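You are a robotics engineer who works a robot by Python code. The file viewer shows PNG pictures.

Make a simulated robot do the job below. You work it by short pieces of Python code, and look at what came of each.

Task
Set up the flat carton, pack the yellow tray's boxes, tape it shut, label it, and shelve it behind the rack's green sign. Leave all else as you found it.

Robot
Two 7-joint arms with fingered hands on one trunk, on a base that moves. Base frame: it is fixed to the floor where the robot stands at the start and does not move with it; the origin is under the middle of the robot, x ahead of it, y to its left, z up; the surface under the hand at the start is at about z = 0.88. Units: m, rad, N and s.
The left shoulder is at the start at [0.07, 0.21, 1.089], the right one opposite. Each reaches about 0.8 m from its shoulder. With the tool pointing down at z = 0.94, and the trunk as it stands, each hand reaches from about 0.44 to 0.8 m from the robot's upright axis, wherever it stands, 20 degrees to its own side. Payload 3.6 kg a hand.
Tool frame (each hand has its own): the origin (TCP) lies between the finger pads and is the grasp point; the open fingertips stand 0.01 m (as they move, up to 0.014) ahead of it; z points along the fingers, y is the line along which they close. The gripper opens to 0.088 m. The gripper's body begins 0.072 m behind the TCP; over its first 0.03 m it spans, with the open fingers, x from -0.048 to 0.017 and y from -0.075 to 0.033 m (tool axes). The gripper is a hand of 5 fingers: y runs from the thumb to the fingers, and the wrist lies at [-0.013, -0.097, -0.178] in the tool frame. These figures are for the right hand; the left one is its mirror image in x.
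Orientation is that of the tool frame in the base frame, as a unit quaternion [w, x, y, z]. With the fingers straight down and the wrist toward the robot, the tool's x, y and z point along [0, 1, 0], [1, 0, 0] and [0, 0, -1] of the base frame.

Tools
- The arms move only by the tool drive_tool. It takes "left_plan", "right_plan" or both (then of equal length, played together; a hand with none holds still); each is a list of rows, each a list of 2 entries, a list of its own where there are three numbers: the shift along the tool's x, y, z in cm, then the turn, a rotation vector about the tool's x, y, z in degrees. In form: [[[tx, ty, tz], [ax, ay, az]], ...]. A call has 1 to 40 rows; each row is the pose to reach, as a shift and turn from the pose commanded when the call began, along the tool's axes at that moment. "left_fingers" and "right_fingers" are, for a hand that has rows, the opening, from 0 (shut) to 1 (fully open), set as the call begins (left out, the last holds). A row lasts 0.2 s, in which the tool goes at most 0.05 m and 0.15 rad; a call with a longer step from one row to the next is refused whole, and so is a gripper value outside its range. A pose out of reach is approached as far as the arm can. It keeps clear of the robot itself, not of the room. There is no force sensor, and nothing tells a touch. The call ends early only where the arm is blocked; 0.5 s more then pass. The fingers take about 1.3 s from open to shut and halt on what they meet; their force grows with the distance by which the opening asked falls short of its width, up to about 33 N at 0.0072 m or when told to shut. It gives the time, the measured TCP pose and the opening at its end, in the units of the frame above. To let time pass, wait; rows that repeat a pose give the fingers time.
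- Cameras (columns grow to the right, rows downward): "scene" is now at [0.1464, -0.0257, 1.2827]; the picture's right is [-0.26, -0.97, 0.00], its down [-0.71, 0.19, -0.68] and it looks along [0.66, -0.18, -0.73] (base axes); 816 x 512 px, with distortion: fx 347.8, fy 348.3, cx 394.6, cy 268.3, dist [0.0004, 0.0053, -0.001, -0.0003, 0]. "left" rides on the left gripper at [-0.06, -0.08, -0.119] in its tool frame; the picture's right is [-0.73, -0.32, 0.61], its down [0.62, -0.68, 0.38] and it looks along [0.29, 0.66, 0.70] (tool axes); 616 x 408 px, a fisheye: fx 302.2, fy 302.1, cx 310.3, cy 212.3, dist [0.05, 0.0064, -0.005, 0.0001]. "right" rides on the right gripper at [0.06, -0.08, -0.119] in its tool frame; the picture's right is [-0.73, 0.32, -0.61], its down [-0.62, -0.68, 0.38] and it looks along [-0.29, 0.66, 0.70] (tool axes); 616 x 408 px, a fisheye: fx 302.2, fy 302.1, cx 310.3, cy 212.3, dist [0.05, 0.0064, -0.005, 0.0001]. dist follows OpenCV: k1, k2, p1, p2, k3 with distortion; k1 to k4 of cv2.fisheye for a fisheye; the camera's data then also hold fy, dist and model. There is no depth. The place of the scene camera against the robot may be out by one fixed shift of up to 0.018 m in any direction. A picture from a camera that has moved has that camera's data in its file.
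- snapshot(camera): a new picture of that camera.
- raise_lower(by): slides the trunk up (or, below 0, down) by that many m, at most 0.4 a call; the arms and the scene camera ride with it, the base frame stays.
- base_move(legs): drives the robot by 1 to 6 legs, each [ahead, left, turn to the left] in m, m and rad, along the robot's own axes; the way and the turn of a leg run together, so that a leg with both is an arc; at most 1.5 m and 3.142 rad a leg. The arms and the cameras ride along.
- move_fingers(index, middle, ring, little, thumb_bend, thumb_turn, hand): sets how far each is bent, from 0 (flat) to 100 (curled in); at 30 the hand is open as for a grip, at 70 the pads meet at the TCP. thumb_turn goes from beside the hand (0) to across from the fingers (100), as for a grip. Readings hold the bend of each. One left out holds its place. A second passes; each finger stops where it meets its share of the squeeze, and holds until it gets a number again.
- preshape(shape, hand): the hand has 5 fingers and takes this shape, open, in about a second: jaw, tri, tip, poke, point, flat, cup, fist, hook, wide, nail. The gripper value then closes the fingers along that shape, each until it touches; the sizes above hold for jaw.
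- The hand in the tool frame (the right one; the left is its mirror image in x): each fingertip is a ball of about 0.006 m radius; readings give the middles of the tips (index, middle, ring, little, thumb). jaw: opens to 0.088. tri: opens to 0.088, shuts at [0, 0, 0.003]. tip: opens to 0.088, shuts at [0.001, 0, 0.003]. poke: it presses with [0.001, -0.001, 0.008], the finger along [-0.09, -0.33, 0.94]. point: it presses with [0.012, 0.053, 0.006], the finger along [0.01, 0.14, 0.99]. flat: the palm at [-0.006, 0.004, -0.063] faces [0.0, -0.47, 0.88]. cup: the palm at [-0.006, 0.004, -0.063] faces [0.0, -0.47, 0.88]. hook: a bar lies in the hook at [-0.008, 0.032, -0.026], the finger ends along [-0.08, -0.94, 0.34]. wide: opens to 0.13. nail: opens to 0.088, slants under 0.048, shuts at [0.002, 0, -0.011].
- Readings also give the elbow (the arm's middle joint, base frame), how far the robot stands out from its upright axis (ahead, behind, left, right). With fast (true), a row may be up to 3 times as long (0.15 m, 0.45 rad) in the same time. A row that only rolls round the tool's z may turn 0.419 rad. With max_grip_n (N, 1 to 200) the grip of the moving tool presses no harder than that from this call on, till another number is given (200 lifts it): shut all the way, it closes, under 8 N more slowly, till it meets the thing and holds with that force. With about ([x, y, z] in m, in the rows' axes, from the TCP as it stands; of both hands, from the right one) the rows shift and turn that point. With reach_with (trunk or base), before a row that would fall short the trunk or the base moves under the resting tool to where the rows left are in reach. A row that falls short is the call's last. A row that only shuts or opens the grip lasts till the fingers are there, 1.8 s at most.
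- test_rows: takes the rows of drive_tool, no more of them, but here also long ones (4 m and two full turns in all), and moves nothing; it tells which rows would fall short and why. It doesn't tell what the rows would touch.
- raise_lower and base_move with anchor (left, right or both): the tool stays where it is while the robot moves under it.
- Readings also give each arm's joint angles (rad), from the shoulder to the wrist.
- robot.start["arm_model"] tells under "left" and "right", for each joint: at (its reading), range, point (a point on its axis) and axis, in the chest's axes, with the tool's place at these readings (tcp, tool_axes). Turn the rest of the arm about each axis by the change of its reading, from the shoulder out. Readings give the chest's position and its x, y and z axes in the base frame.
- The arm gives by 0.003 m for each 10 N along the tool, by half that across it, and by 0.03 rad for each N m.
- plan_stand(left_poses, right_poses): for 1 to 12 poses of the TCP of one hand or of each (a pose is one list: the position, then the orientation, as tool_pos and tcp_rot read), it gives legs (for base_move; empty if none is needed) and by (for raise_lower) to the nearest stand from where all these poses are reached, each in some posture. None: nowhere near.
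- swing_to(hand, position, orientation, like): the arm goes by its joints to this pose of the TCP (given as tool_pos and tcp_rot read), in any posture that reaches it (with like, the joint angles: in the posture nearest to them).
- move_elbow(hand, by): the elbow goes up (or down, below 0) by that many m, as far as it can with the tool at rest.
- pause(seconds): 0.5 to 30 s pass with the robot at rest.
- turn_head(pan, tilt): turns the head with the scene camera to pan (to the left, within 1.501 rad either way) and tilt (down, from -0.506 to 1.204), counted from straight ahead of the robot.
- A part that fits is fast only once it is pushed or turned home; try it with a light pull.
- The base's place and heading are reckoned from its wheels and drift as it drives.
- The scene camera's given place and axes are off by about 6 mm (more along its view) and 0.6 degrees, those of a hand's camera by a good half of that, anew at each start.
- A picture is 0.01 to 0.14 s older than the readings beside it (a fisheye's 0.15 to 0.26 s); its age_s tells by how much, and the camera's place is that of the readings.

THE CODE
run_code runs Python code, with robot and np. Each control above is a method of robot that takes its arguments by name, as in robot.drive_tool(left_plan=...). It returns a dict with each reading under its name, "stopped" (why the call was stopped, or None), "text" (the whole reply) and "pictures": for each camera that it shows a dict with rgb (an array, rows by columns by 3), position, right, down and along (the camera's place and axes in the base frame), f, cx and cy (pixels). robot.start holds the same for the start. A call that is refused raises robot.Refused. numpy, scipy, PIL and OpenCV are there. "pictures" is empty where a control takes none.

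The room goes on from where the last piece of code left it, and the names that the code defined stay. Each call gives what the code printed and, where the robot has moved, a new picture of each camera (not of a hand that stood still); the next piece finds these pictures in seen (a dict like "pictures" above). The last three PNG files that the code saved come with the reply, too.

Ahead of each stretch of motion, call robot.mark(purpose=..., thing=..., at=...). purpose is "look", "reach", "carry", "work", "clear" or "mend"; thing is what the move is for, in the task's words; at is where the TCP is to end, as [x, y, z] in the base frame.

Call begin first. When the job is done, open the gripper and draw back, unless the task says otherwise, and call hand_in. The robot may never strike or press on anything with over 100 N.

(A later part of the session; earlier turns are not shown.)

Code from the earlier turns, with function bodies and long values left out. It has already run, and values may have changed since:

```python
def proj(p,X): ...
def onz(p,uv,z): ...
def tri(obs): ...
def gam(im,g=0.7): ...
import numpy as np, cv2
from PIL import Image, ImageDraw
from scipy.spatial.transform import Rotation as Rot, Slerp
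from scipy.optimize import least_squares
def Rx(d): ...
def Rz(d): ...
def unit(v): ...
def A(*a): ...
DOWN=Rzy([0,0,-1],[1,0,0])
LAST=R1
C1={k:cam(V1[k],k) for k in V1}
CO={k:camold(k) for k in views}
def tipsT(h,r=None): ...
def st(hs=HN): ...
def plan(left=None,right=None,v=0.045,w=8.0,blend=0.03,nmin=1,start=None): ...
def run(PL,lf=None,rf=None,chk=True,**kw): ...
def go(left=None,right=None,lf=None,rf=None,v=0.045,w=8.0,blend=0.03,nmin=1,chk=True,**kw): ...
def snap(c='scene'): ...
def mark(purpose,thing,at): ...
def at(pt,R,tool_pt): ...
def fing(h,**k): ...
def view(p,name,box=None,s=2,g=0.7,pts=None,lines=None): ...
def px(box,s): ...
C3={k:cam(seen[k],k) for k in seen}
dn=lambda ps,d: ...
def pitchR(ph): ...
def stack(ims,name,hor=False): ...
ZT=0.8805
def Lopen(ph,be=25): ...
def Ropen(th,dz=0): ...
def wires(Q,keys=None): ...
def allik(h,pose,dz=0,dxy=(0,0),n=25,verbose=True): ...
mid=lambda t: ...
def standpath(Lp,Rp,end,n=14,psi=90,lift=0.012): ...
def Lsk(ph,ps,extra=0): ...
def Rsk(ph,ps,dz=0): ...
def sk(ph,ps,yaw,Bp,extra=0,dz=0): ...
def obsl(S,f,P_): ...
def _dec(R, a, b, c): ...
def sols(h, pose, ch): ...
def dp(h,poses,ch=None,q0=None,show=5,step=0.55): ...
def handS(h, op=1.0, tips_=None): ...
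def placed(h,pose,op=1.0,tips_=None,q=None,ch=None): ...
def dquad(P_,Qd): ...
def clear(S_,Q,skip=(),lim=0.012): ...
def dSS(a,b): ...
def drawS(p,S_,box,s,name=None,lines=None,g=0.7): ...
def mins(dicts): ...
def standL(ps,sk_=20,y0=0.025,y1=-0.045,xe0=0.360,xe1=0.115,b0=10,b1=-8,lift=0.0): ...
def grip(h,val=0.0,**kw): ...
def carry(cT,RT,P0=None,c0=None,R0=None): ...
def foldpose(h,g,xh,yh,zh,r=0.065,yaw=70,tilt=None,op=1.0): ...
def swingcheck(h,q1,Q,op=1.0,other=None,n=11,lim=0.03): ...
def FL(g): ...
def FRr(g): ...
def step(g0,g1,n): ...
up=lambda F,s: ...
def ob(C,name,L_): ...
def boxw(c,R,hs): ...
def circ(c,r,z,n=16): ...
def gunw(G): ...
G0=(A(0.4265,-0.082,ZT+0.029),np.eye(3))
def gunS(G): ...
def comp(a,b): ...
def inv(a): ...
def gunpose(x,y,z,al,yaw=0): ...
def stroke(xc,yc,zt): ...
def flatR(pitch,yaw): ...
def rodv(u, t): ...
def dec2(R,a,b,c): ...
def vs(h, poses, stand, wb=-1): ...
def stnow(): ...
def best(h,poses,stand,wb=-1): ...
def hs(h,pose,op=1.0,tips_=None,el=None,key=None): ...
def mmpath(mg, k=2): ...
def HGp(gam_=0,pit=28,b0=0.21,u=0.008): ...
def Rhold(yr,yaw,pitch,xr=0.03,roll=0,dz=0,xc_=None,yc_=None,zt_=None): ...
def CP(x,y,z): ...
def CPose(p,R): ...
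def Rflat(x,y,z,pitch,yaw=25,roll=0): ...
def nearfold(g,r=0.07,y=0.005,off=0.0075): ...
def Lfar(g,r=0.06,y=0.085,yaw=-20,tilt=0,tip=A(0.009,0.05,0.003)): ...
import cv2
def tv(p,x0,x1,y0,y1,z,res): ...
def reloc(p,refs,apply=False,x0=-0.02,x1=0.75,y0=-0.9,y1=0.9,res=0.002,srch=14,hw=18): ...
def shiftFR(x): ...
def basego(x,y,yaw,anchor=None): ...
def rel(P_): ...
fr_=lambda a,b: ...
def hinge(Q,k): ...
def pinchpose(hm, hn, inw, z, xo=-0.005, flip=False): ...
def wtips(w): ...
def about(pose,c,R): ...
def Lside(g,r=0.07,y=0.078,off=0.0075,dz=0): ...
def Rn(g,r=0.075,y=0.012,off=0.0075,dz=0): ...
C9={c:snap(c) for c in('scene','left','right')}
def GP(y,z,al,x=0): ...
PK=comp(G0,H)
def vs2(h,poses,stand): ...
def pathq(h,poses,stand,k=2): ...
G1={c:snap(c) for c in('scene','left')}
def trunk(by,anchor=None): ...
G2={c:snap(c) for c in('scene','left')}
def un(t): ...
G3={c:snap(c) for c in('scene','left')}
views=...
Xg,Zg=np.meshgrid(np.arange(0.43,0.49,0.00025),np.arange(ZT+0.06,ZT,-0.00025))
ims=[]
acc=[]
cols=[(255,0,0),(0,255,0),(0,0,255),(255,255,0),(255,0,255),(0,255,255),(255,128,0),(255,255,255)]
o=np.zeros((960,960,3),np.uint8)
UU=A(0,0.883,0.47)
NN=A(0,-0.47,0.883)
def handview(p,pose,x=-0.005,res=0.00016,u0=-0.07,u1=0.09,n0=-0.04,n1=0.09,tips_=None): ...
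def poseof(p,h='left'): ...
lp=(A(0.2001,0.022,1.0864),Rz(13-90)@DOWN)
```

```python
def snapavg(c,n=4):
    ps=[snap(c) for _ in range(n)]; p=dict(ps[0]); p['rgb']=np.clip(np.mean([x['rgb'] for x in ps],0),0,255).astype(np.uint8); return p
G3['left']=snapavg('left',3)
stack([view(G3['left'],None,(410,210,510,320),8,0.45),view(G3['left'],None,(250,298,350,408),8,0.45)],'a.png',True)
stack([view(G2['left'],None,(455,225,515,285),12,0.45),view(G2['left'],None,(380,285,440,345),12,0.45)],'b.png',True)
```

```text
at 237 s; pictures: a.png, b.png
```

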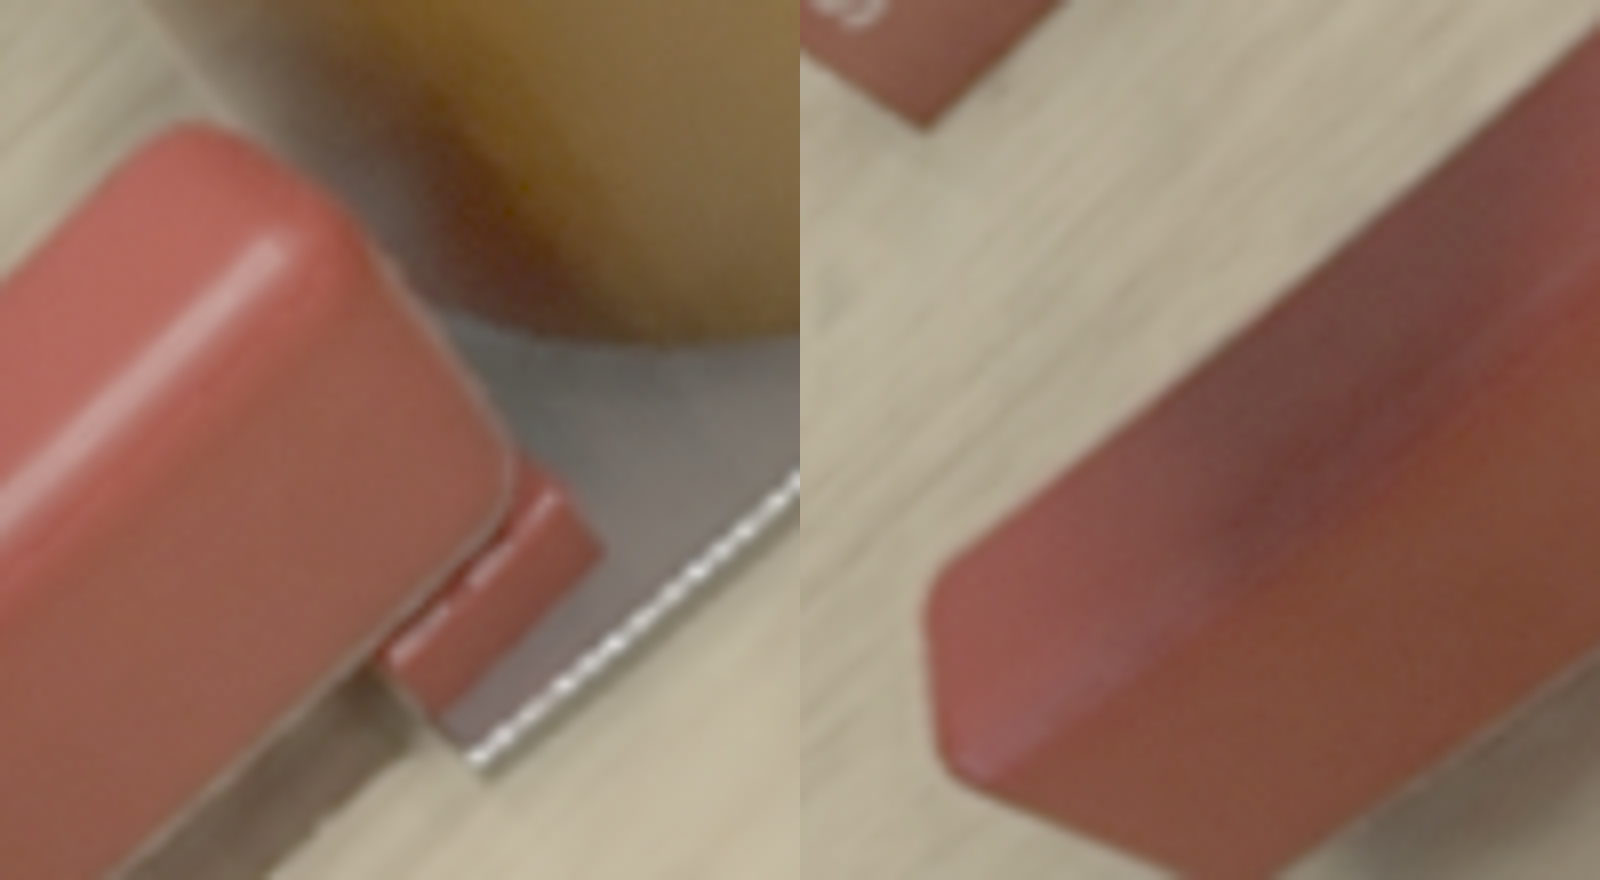

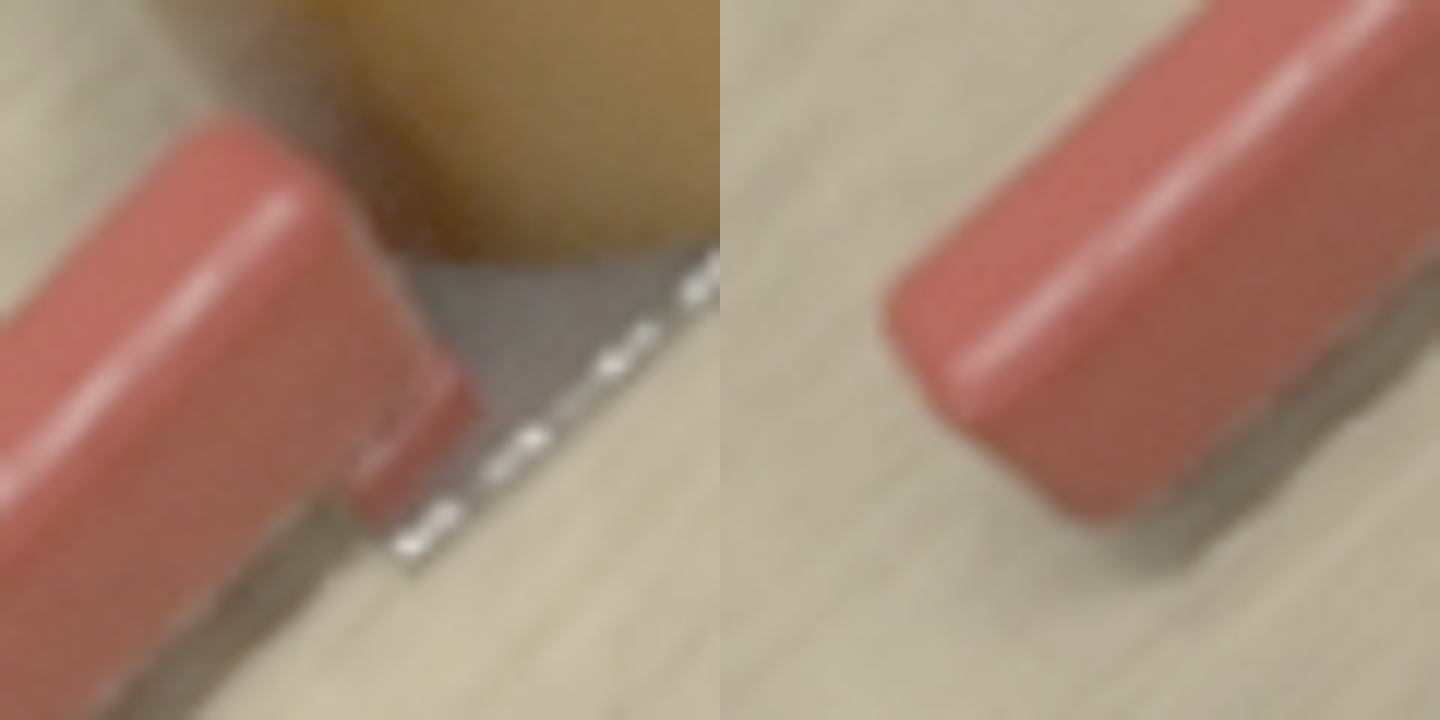

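```python
a3=px((410,210),8); a3b=px((250-100,298),8); a2=px((455,225),12); a2b=px((380-60,285),12); g3=G3['left']; g2=G2['left']
for nm,u,v in [('plate corner',a3(478,765),a2(405,548)),('spacer top R',a3(552,492),a2(450,372)),('spacer bot R',a3(603,550),a2(484,410)),('spacer top L',a3(393,665),a2(356,484)),('spacer bot L',a3(440,722),a2(378,525)),('hl root',a3(285,245),a2(290,203)),('hl end',a3b(975,765),a2b(965,380)),('root far top',a3(190,120),a2(225,112)),('end far top',a3b(925,605),a2b(882,305)),('root near bot',a3(505,505),a2(432,375))]:
    P_,e=tri([(g3,u),(g2,v)]); print(nm,np.round(P_-A(0,0,ZT),4),e)
p1=onz(g3,a3(603,550),ZT+0.002)[0]; print(p1)
for h_ in(0.008,0.01,0.012): print(h_,np.round((proj(g3,p1+A(0,0,h_))[0]-(410,210)+.5)*8))
```

```text
plate corner [0.437  0.0935 0.0104] [0.0, 0.0]
spacer top R [0.4465 0.0776 0.0128] [0.0002, 0.0002]
spacer bot R [0.4435 0.0776 0.0085] [0.0001, 0.0001]
spacer top L [0.4405 0.0933 0.019 ] [0.0003, 0.0003]
spacer bot L [0.442  0.0932 0.0096] [0.0001, 0.0001]
hl root [0.4476 0.0818 0.0453] [0.0, 0.0]
hl end [0.4481 0.2019 0.0433] [0.001, 0.001]
root far top [0.4584 0.0795 0.0484] [0.0005, 0.0005]
end far top [0.4633 0.2045 0.0436] [0.0002, 0.0002]
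root near bot [0.4362 0.0826 0.0278] [0.0004, 0.0004]
[0.4485 0.0766 0.8825]
0.008 [562. 490.]
0.01 [552. 475.]
0.012 [541. 459.]
at 237 s; pictures: none, as the robot has not moved
```

```python
FP={}
fing('left',index=80,middle=80,ring=80,little=80,thumb_bend=28,thumb_turn=100); print(LAST['left_bend']); FP[80]=np.array(LAST['left_fingertips']); print(FP[80]); P80=snap('left'); S80=snap('scene')
fing('left',index=63,middle=63,ring=63,little=58); print(LAST['left_bend']); FP[63]=np.array(LAST['left_fingertips']); print(FP[63]); P63=snap('left')
stack([view(P80,None,(100,100,400,400),2.6,0.45),view(P63,None,(100,100,400,400),2.6,0.45)],'a.png',True)
```

```text
[91.0, 86.0, 85.0, 87.0, 29.0, 70.0]
[[-0.0041 -0.0125 -0.0335]
 [ 0.0088 -0.0085 -0.0261]
 [ 0.0215 -0.012  -0.0284]
 [ 0.0329 -0.0113 -0.037 ]
 [-0.0361 -0.0524 -0.0051]]
[73.0, 64.0, 63.0, 64.0, 35.0, 98.0]
[[-0.0054  0.0049 -0.0032]
 [ 0.0087  0.0129  0.0023]
 [ 0.0232  0.0144  0.0005]
 [ 0.0451  0.0117 -0.0137]
 [-0.0004 -0.0521  0.0006]]
at 240 s; pictures: scene, right, left, a.png
```

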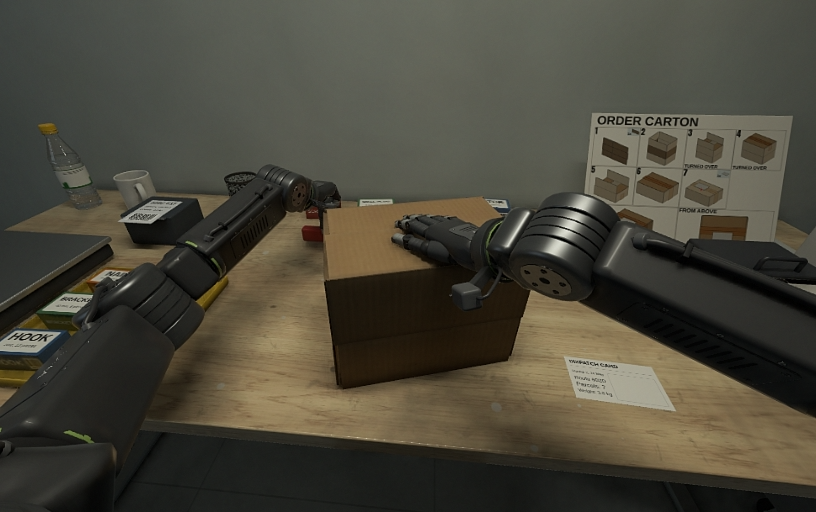

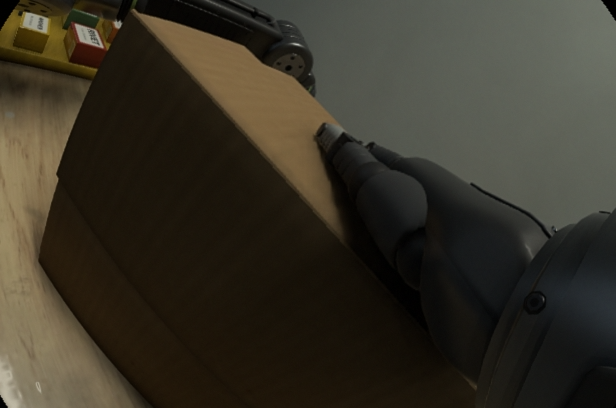

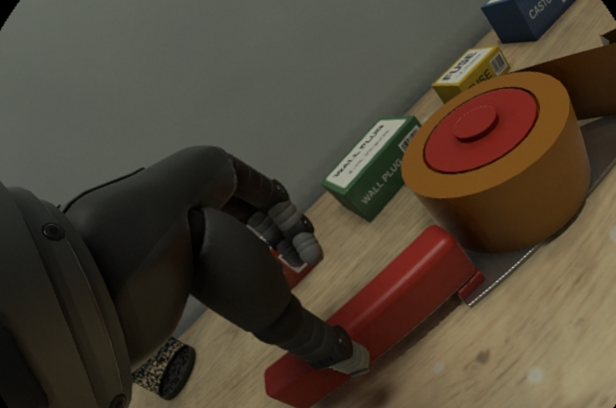

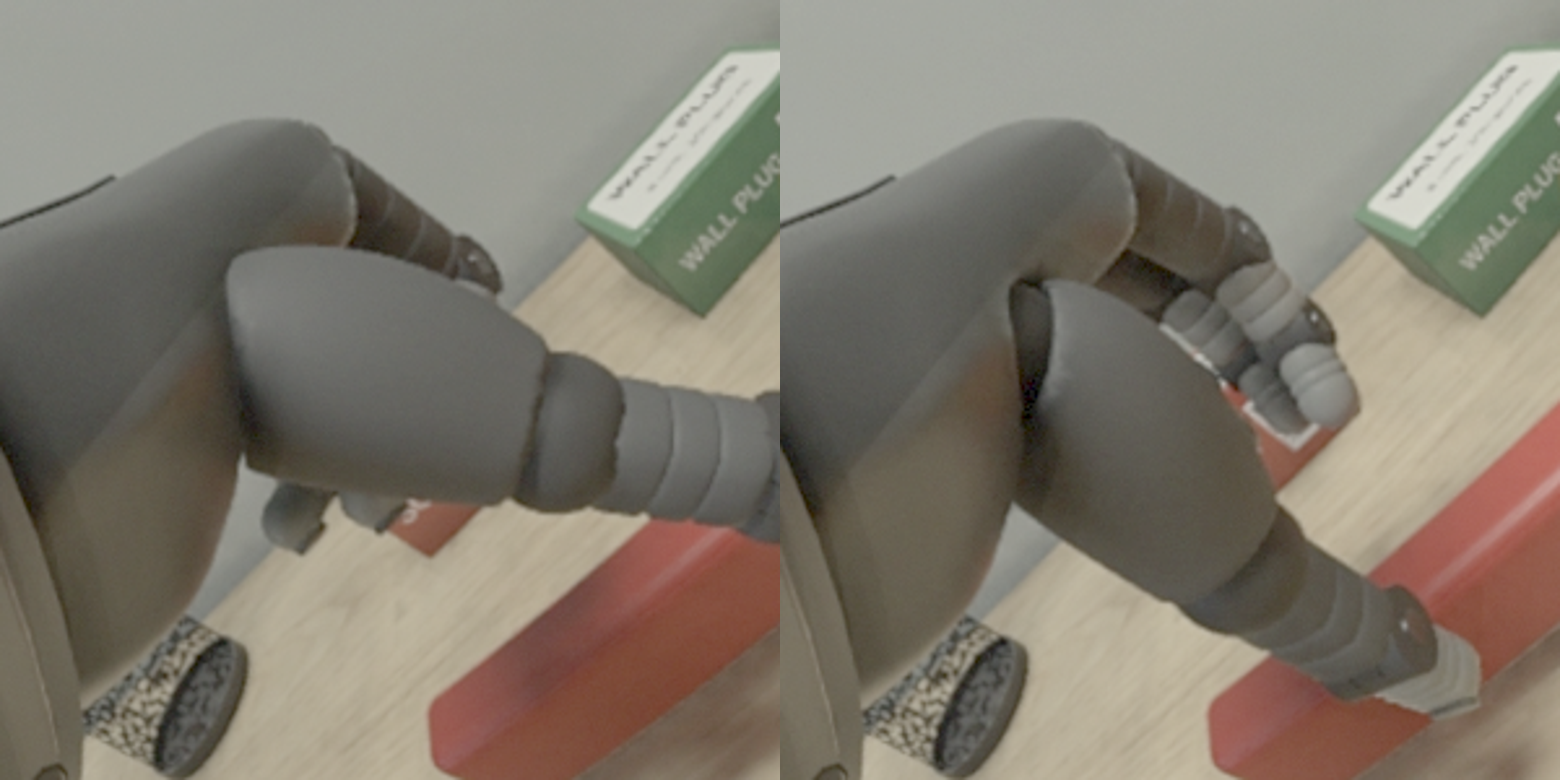

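```python
fing('left',index=74,middle=74,ring=73,little=55,thumb_bend=0,thumb_turn=62); print(LAST['left_bend']); print(np.array(LAST['left_fingertips']))
r=robot.snapshot(camera='left'); print([k for k in r]); 
if 'left_bend' in r: print(r['left_bend'],np.array(r['left_fingertips']))
```

```text
[74.0, 74.0, 73.0, 54.0, 9.0, 59.0]
[[-0.0055 -0.0022 -0.0014]
 [ 0.0093  0.0006 -0.0032]
 [ 0.0221  0.0006 -0.0036]
 [ 0.0458  0.0224 -0.0097]
 [-0.0477 -0.0623 -0.0157]]
['stopped', 'text', 'taken', 'pictures']
at 242 s; pictures: scene, right, left
```

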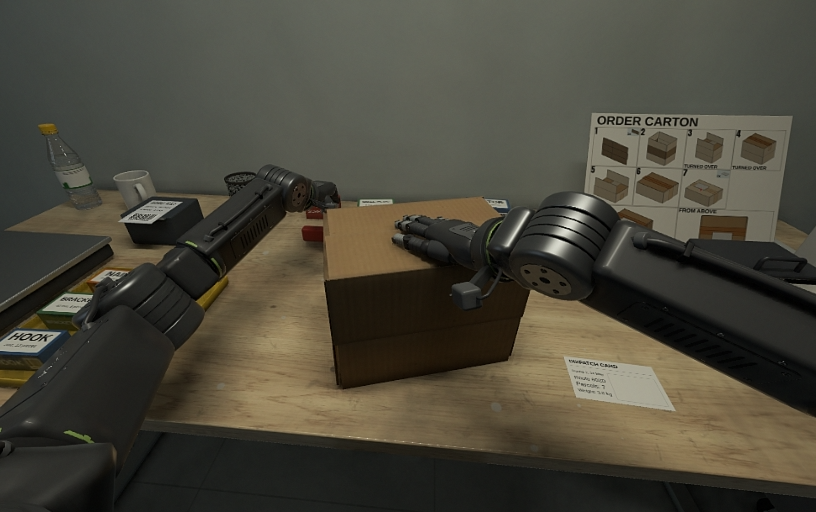

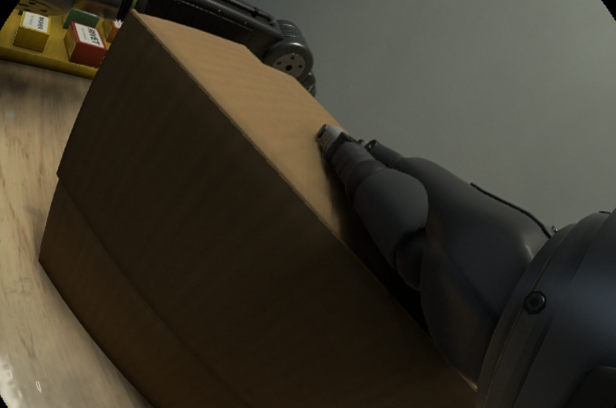

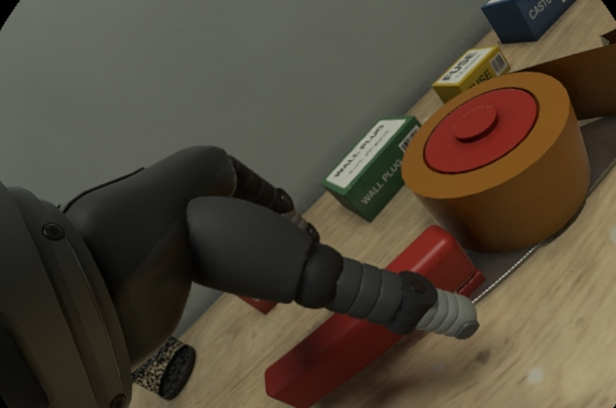

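```python
TM=A(0.0086,-0.0003,-0.0027)
RK=Rz(1)@Rx(-4.5)@pitchR(80)
K1=at(A(0.484,0.131,ZT+0.0075),RK,TM); K2=at(A(0.465,0.131,ZT+0.0055),RK,TM)
print(np.round((np.array(LAST['left_fingertips'])@RK.T+K2[0])-A(0,0,ZT),4))
PL=plan(left=[dn(K1,A(0.002,0,0.05)),K1],v=0.025,blend=0.02)
q=dp('left',PL['left']+[K2],q0=LAST['left_joint angles'],show=2)
mark('reach','tape gun',K2[0])
run(PL); st(['left']); print(np.round(tipsT('left')-A(0,0,ZT),4))
view(snap('left'),'a.png',(150,60,616,408),3,0.45,lines=gunw(dn(G0,A(-0.003,0,0))));
```

```text
[[0.4636 0.1168 0.005 ]
 [0.4658 0.1318 0.0061]
 [0.4655 0.1446 0.0055]
 [0.4855 0.1693 0.0134]
 [0.4027 0.0739 0.0119]]
left min margin 0.39 max step 0.32 cost 1.3
   0 [ 1.18  0.82 -0.74  0.87  0.84 -0.79  0.22] 0.62 [0.05 0.23 1.03]
   5 [ 1.16  0.71 -0.7   0.74  0.74 -0.9   0.36] 0.51 [0.05 0.2  1.02]
left p [0.4849 0.1244 0.8842] err mm [-0.   2.1 -1.9] deg [ 0.1  0.2 -0.1] w 0.0611 bend [74.0, 74.0, 73.0, 55.0, 6.0, 58.0] 
   q [1.292, 0.623, -0.785, 0.466, 0.834, -0.805, 0.218] elbow [0.063 0.165 1.049]
chest [-0.3802 -0.0506  1.0983] t 244.2
[[0.4826 0.1189 0.0051]
 [0.4848 0.1339 0.0062]
 [0.4845 0.1467 0.0056]
 [0.5051 0.1668 0.0145]
 [0.4203 0.0758 0.013 ]]
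at 244 s; pictures: scene, right, left, a.png
```

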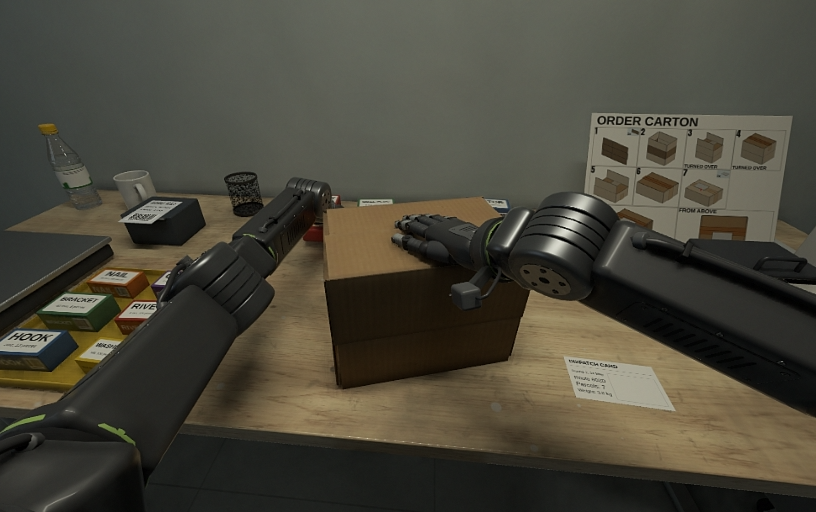

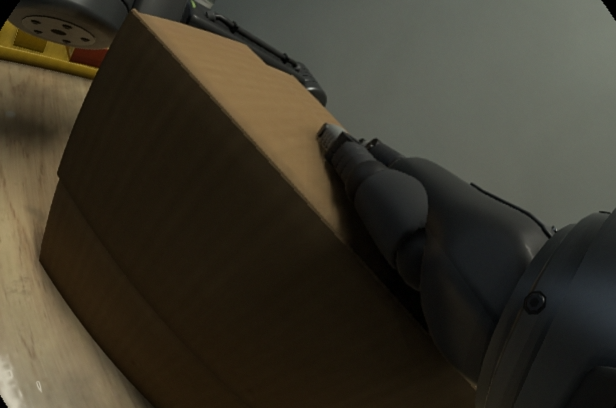

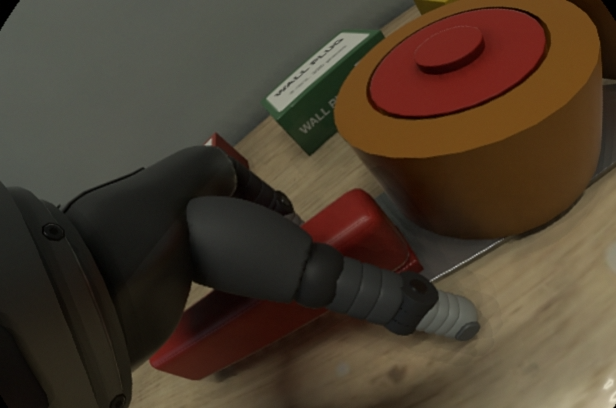

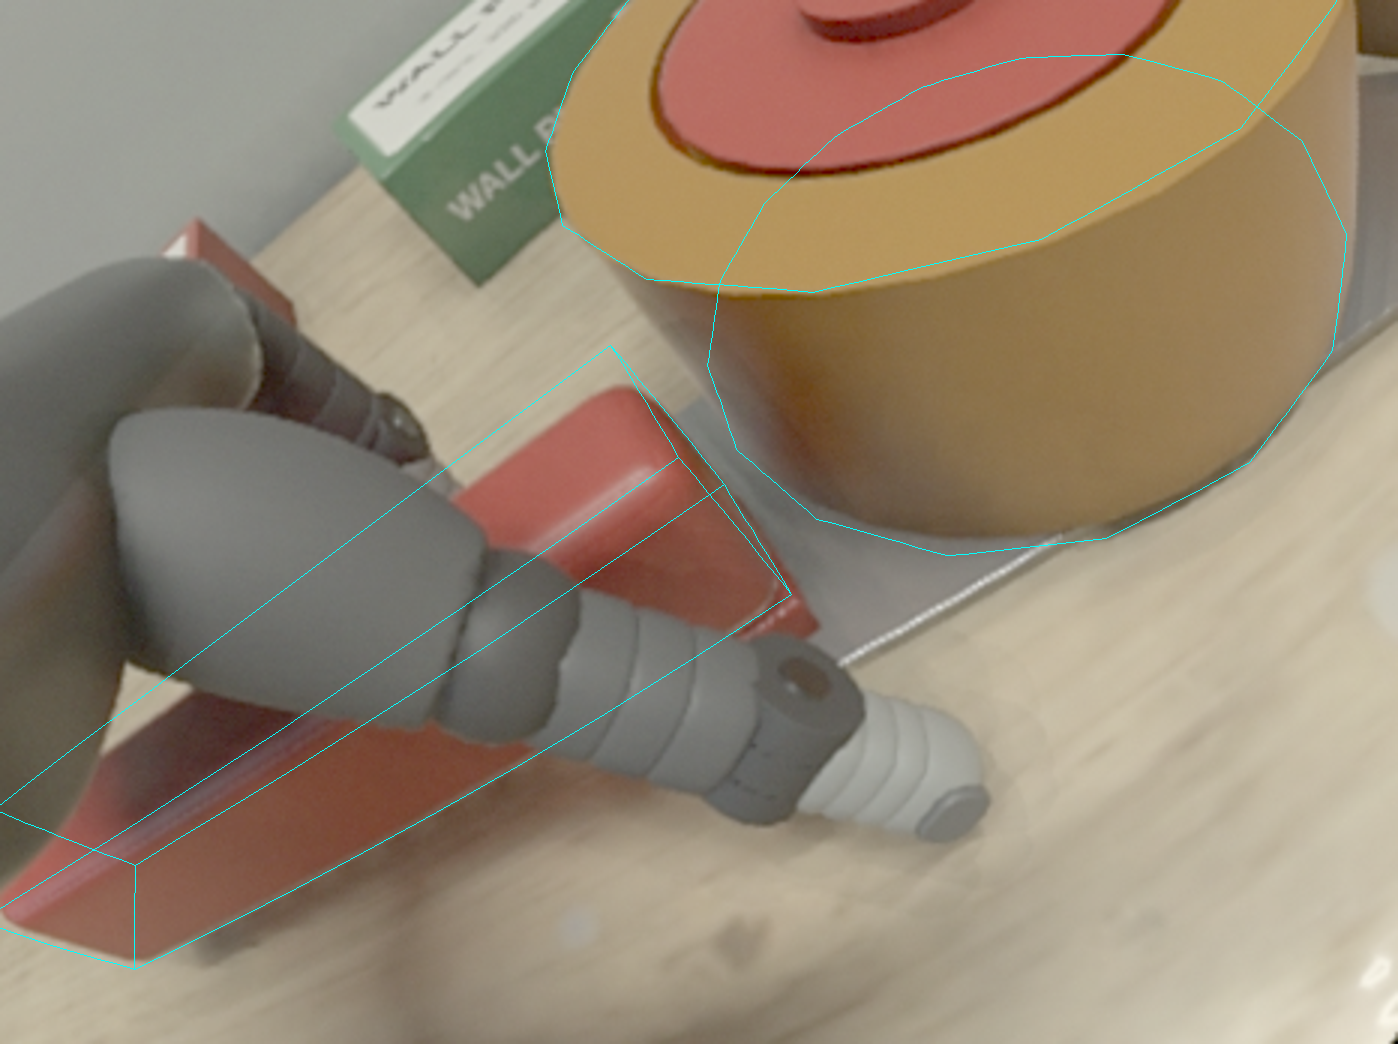

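```python
Pa=snap('left')
K2=at(A(0.459,0.131,ZT+0.0055),RK,TM)
go(left=[dn(K1,A(-0.006,0,-0.002)),K2],v=0.008,blend=0.002); st(['left']); print(np.round(tipsT('left')-A(0,0,ZT),4))
Pb=snap('left'); view(Pb,'a.png',(150,60,616,408),3,0.45,lines=gunw(dn(G0,A(-0.003,0,0))));
```

```text
left p [0.4578 0.1241 0.8864] err mm [-2.1  1.9  2.3] deg [ 0.2 -0.  -0.2] w 0.063 bend [74.0, 74.0, 73.0, 55.0, 5.0, 58.0] 
   q [1.143, 0.777, -0.782, 0.845, 0.784, -0.908, 0.431] elbow [0.046 0.213 1.022]
chest [-0.3817 -0.051   1.099 ] t 245.9
[[0.4567 0.1209 0.0078]
 [0.4568 0.1328 0.007 ]
 [0.4575 0.1464 0.0079]
 [0.478  0.1665 0.0168]
 [0.3932 0.0755 0.0149]]
at 246 s; pictures: scene, left, a.png
```

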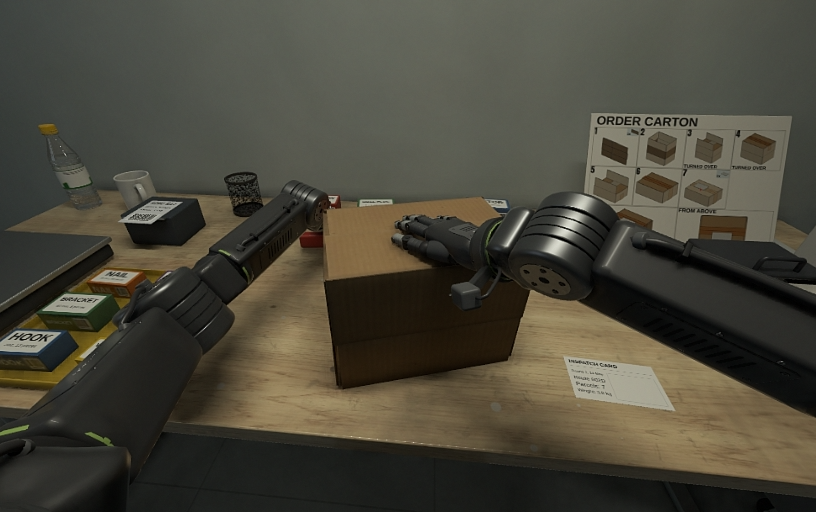

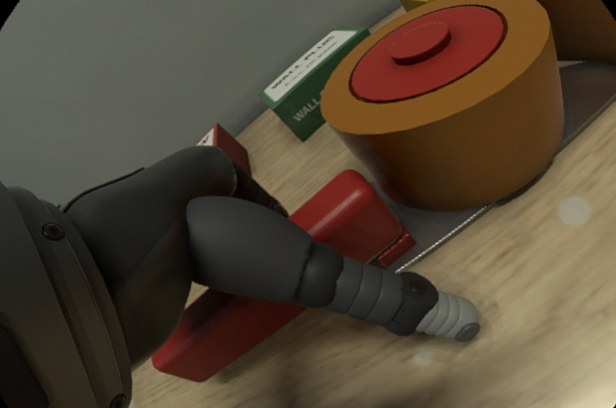

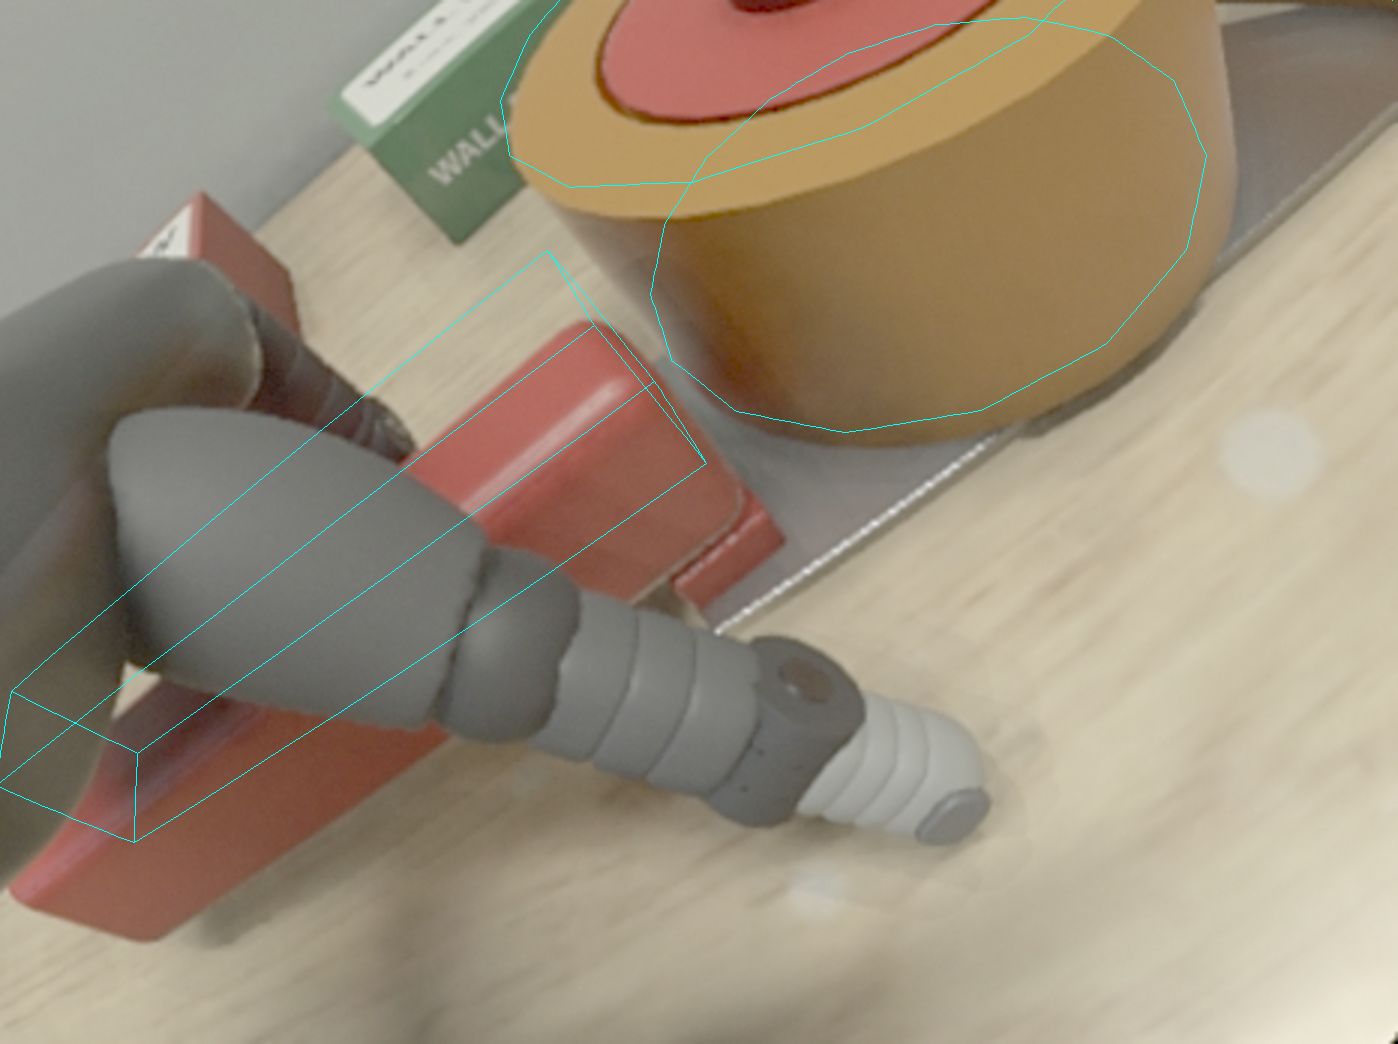

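```python
mark('work','tape gun',K2[0]+A(0,0,0.01))
K3=dn(K2,A(-0.004,0,-0.003))
go(left=[dn(K2,A(-0.001,0,-0.003)),K3],nmin=2); st(['left']); print(np.round(tipsT('left')-A(0,0,ZT),4))
Pa=snap('left')
fing('left',index=82,middle=82,ring=81); st(['left']); print(np.round(tipsT('left')-A(0,0,ZT),4)); print(np.array(LAST['left_fingertips']))
Pb=snap('left'); stack([view(P_,None,(130,60,616,408),1.7,0.45) for P_ in(Pa,Pb)],'a.png',True);
```

```text
left p [0.4553 0.1233 0.8856] err mm [-0.7  1.1  4.5] deg [ 0.1 -0.5 -0.2] w 0.0617 bend [74.0, 74.0, 73.0, 55.0, 4.0, 58.0] 
   q [1.141, 0.805, -0.831, 0.88, 0.808, -0.897, 0.469] elbow [0.041 0.22  1.022]
chest [-0.3829 -0.0511  1.0993] t 247.3
[[0.4528 0.1202 0.0059]
 [0.4546 0.1324 0.0064]
 [0.4549 0.1456 0.0071]
 [0.4753 0.1658 0.0161]
 [0.3905 0.0747 0.0136]]
left p [0.4536 0.1253 0.8812] err mm [-2.3  3.   0.1] deg [ 0.1  0.2 -0.2] w 0.062 bend [76.0, 82.0, 81.0, 55.0, 0.0, 61.0] 
   q [1.134, 0.805, -0.833, 0.883, 0.808, -0.899, 0.471] elbow [0.044 0.219 1.019]
chest [-0.3815 -0.0503  1.0992] t 248.7
[[0.4505 0.1203 0.007 ]
 [0.4403 0.1339 0.0159]
 [0.4406 0.1471 0.0148]
 [0.4739 0.1677 0.0115]
 [0.387  0.0776 0.0121]]
[[-0.0054 -0.0021 -0.0064]
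 [ 0.0076 -0.0103 -0.0178]
 [ 0.0209 -0.0098 -0.0177]
 [ 0.0412  0.0229 -0.0102]
 [-0.0475 -0.065  -0.0192]]
at 249 s; pictures: scene, left, a.png
```

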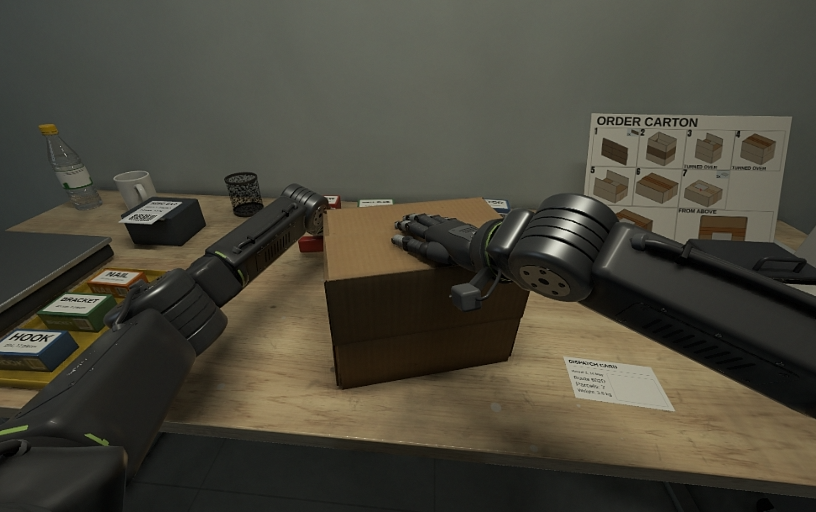

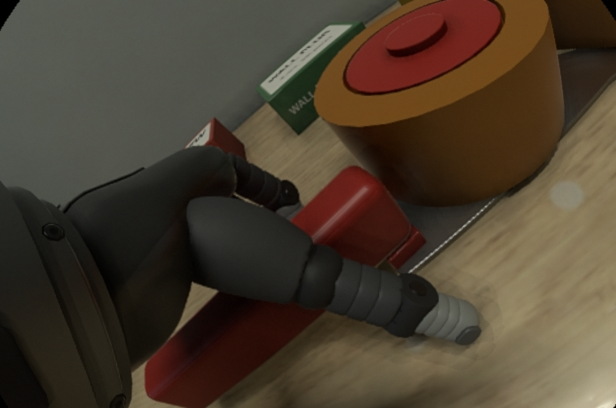

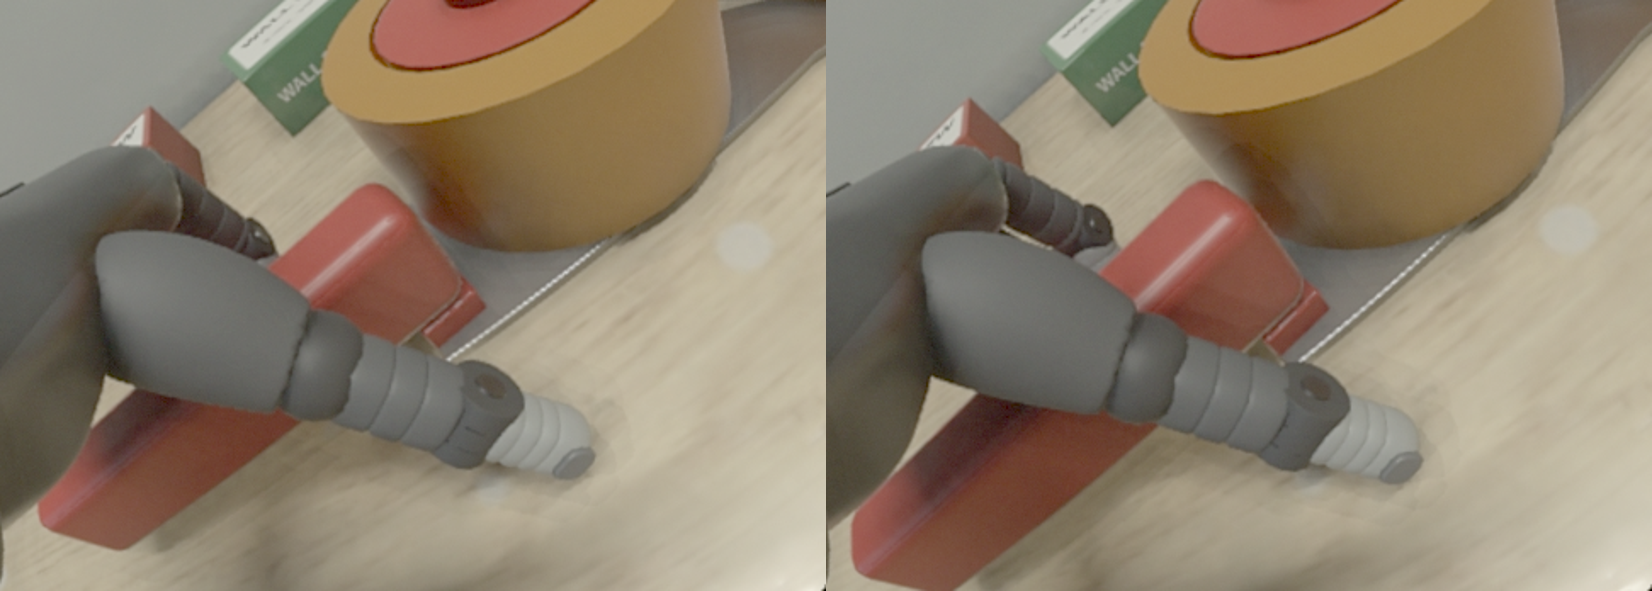

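```python
src='''
from scipy.spatial import ConvexHull
from scipy.ndimage import map_coordinates
GM=dict(ra=0.0595,rb=0.103,rr=0.053,rc=0.024,hr=0.036,hc=0.0245,ha=0.036,hw=0.0105,hh=0.017,b0=0.16,b1=0.288,rd=0.005,ro=0.0115,oc=0.025)
_sph=np.array([[np.cos(a)*np.cos(e),np.sin(a)*np.cos(e),np.sin(e)] for a in np.linspace(0,2*np.pi,24,endpoint=False) for e in np.linspace(-1.5,1.5,11)])
_cor=np.array([[i,j,k] for i in(-1,1) for j in(-1,1) for k in(-1,1)],float)
def gpt(code,m):
    # code rows: kind,c1..c6 -> points in the gun frame
    P_=np.zeros((len(code),3)); k=code[:,0]; c=code[:,1:]
    i=k==0; P_[i]=A(m['ha'],(m['b0']+m['b1'])/2,0)+c[i,:3]*A(m['hw']-m['rd'],(m['b1']-m['b0'])/2-m['rd'],m['hh']-m['rd'])+c[i,3:6]*m['rd']
    i=(k==1)|(k==4); P_[i]=A(m['ra'],m['rb'],0)+c[i,:3]*A(m['rr'],m['rr'],m['rc'])
    i=k==2; P_[i]=A(m['ra'],m['rb'],0)+c[i,:3]*A(m['hr'],m['hr'],m['hc'])
    i=(k==3)|(k==5); P_[i]=c[i,:3]*A(m['ro'],m['ro'],m['oc'])
    return P_
def gcont(p,G,m):
    e=G[1].T@(p['position']-G[0]); out=[]
    cd=np.array([[0,*c,*s] for c in _cor for s in _sph if (s*c>=-1e-9).all()]); P_=gpt(cd,m); z=unit(P_.mean(0)-e); x=unit(np.cross(z,[0.1,0.2,1])); y=np.cross(z,x); d=P_-e
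    h=ConvexHull(np.c_[d@x,d@y]/(d@z)[:,None]).vertices
    for a,b in zip(h,np.roll(h,-1)):
        L_=np.linalg.norm(P_[a]-P_[b]); n=int(L_/0.004)
        if L_<0.0008: continue
        for t in (np.arange(n+1)+0.5)/(n+1): out.append((cd[a]+(cd[b]-cd[a])*t,cd[a]+(cd[b]-cd[a])*(t+0.01)))
    ci=lambda k,t,c:np.array([k,np.cos(t),np.sin(t),c,0,0,0])
    if e[2]>m['rc']:
        for k,n in((1,60),(2,48),(3,20)): out+=[(ci(k,t,1),ci(k,t+0.01,1)) for t in np.linspace(0,2*np.pi,n,endpoint=False)]
    for k,c0,r in((4,A(m['ra'],m['rb']),m['rr']),(5,A(0,0),m['ro'])):
        d=e[:2]-c0; D=np.linalg.norm(d)
        if D>r*1.05:
            for s in((-1,1) if k==4 else (1,) if d[0]<0 else ()):
                t=np.arctan2(d[1],d[0])+s*np.arccos(r/D); out+=[(ci(k,t,c),ci(k,t,c+0.01)) for c in np.linspace(-0.8,0.8,8)]
    return np.array([o[0] for o in out]),np.array([o[1] for o in out])
def gfeat(p):
    if '_ft' not in p:
        im=cv2.GaussianBlur(p['rgb'].astype(np.float32),(0,0),0.6); s=im.sum(2)+12
        p['_ft']=np.stack([(im[...,0]-im[...,1])/s,(im[...,1]-im[...,2])/s,np.log(s)],2)
    return p['_ft']
def gmeas(p,G,m,w):
    c0,c1=gcont(p,G,m); W=lambda c:proj(p,gpt(c,m)@G[1].T+G[0]); u=W(c0); t=W(c1)-u; n=np.c_[-t[:,1],t[:,0]]/(np.linalg.norm(t,axis=1)[:,None]+1e-12)
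    s=np.arange(-w-2,w+2.01,0.5); X=u[:,None]+n[:,None]*s[None,:,None]; F=gfeat(p); H_,W_=F.shape[:2]
    V=np.stack([map_coordinates(F[...,k],[X[...,1],X[...,0]],order=1,mode='nearest') for k in range(3)],2)
    a,b=V[:,:-4],V[:,4:]; s=s[2:-2]; k=c0[:,0][:,None]
    red=lambda v:(v[...,0]>0.17)&(v[...,1]<0.09); org=lambda v:(v[...,1]>0.13)&(v[...,0]>0.08); gry=lambda v:(np.abs(v[...,0])<0.025)&(np.abs(v[...,1])<0.04)&(v[...,2]<5.0)
    D=np.abs(b-a); g_=np.where((k==0)|(k==2),D[...,0]*(red(a)|red(b)),np.where(k==3,(D[...,1]+0.1*D[...,2])*(gry(a)|gry(b)),(D[...,1]+D[...,0]*0.5+0.15*D[...,2])*(org(a)|org(b))))
    g_=np.where(k==2,g_*(org(a)|org(b)),g_); sc=g_*np.exp(-0.5*(s/(w*0.8))**2); j=sc.argmax(1); I=np.arange(len(j))
    ok=(g_[I,j]>0.045)&(j>0)&(j<len(s)-1)&(u[:,0]>3)&(u[:,0]<W_-4)&(u[:,1]>3)&(u[:,1]<H_-4)
    ja,jb=np.clip(j-2,0,len(s)-1),np.clip(j+2,0,len(s)-1); ok&=(k[:,0]==3)|~(gry(a[I,ja])|gry(b[I,jb]))
    wt=np.where(np.abs(s[None]-s[j][:,None])<=1.5,g_,0); off=(wt*s).sum(1)/(wt.sum(1)+1e-9)
    return c0[ok],(u+n*off[:,None])[ok],n[ok]
def gtrack(ps,G,m=None,free=(),sig=(0.03,15),ws=(12,8,5,3,3),quiet=False,extra=None):
    m=dict(m or GM); G0_=G; piv=A(0.04,0.14,0); x=np.zeros(6+len(free)); m0=dict(m); sg=np.r_[np.broadcast_to(sig[0],3),np.broadcast_to(sig[1],3),[0.002]*len(free)]
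    def mk(x):
        R=Rot.from_rotvec(np.radians(x[3:6])).as_matrix()@G0_[1]; return (G0_[0]+G0_[1]@piv+x[:3]-R@piv,R),{**m0,**{k:m0[k]+v for k,v in zip(free,x[6:])}}
    for w in ws:
        G,m=mk(x); O=[gmeas(p,G,m,w) for p in ps]
        def f(x):
            G,m=mk(x); return np.r_[np.concatenate([((proj(p,gpt(c,m)@G[1].T+G[0])-u)*n).sum(1) for p,(c,u,n) in zip(ps,O)]),x/sg,[] if extra is None else extra(G)]
        x=least_squares(f,x,x_scale=sg,loss='cauchy',f_scale=max(0.6,w/4)).x
    G,m=mk(x); r=f(x)[:sum(len(o[0]) for o in O)]
    if not quiet: print('gun n',[len(o[0]) for o in O],'med',round(np.median(np.abs(r)),2),'p',np.round(G[0],4),'rot',np.round(np.degrees(Rot.from_matrix(G[1]).as_rotvec()),1),{k:round(m[k],4) for k in free})
    return (G,m) if free else G
def gview(p,G,name=None,box=None,s=2,m=None,g=0.5):
    m=m or GM; im=Image.fromarray(view(p,None,box,s,g)); d=ImageDraw.Draw(im); x0,y0=(box[0],box[1]) if box else (0,0)
    for u,v in proj(p,gpt(gcont(p,G,m)[0],m)@G[1].T+G[0]): a,b=(u-x0+.5)*s,(v-y0+.5)*s; d.ellipse([a-1.5,b-1.5,a+1.5,b+1.5],fill=(0,255,255))
    if name: im.save(name)
    return np.array(im)
'''
open('gun.py','w').write(src); exec(src)
Gs,m_=gtrack([G2['left'],G3['left'],P63],dn(G0,A(-0.003,0,0)),free=('rr','rc','hr','hc','ha','hw','hh','b0','b1','rd','ra','rb'),sig=((0.01,0.01,0.0005),(0.2,0.2,3)),ws=(6,4,3,3))
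stack([gview(G2['left'],Gs,None,(366,110,616,350),3,m_),gview(G3['left'],Gs,None,(250,48,616,408),2,m_)],'a.png',True);
```

```text
gun n [254, 215, 204] med 0.25 p [ 0.4239 -0.0855  0.9111] rot [-0.3 -0.2 -0.1] {'rr': np.float64(0.0534), 'rc': np.float64(0.0238), 'hr': np.float64(0.036), 'hc': np.float64(0.0237), 'ha': np.float64(0.0318), 'hw': np.float64(0.0096), 'hh': np.float64(0.0166), 'b0': np.float64(0.1627), 'b1': np.float64(0.2914), 'rd': np.float64(0.0054), 'ra': np.float64(0.0587), 'rb': np.float64(0.1047)}
at 249 s; pictures: a.png
```

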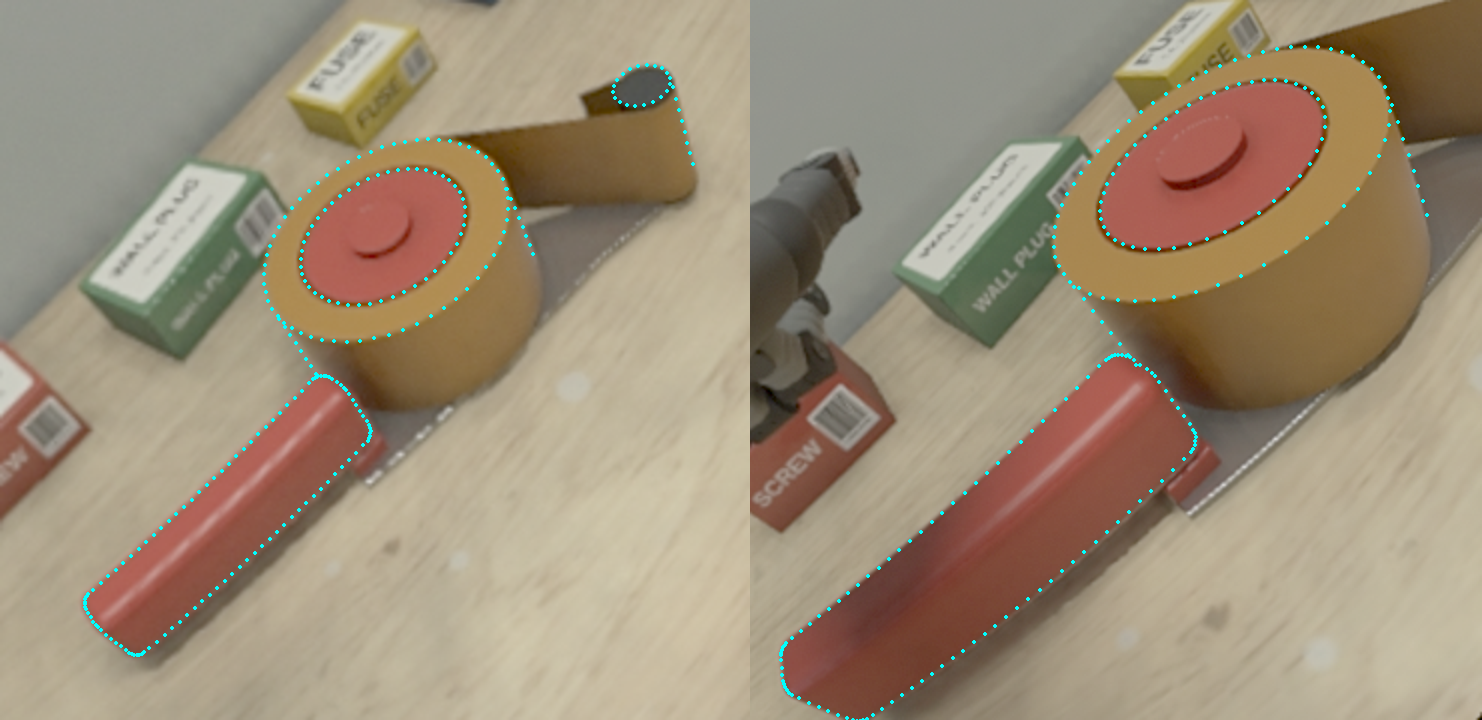

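```python
GM.update({k:float(v) for k,v in m_.items()}); GHOME=Gs
def hcen(G,b=0.215): return G[0]+G[1]@A(GM['ha'],b,0)
print(np.round(hcen(Gs)-A(0,0,ZT),4))
Ga=gtrack([Pa],(Gs[0]+A(0.0,0,0),Rz(5)@Gs[1]),ws=(20,14,8,5,3)); print(np.round(hcen(Ga)-A(0,0,ZT),4))
Gb=gtrack([Pb],Ga,ws=(20,14,8,5,3)); print(np.round(hcen(Gb)-A(0,0,ZT),4))
print(np.round((tipsT('left')-Gb[0])@Gb[1]-A(GM['ha'],0,0),4))
stack([gview(Pa,Ga,None,(130,0,616,408),1.7),gview(Pb,Gb,None,(130,0,616,408),1.7)],'a.png',True);
```

```text
[0.4559 0.1294 0.0296]
gun n [176] med 0.3 p [ 0.4308 -0.0914  0.9114] rot [-0.3 -0.5  8. ] {}
[0.4326 0.1259 0.0299]
gun n [165] med 0.26 p [ 0.4352 -0.0933  0.911 ] rot [-0.3 -0.4 12.1] {}
[0.4213 0.1236 0.0294]
[[ 0.0278  0.2058 -0.0226]
 [ 0.0207  0.2211 -0.0136]
 [ 0.0238  0.234  -0.0146]
 [ 0.0605  0.2472 -0.0181]
 [-0.0433  0.1773 -0.0172]]
at 249 s; pictures: a.png
```

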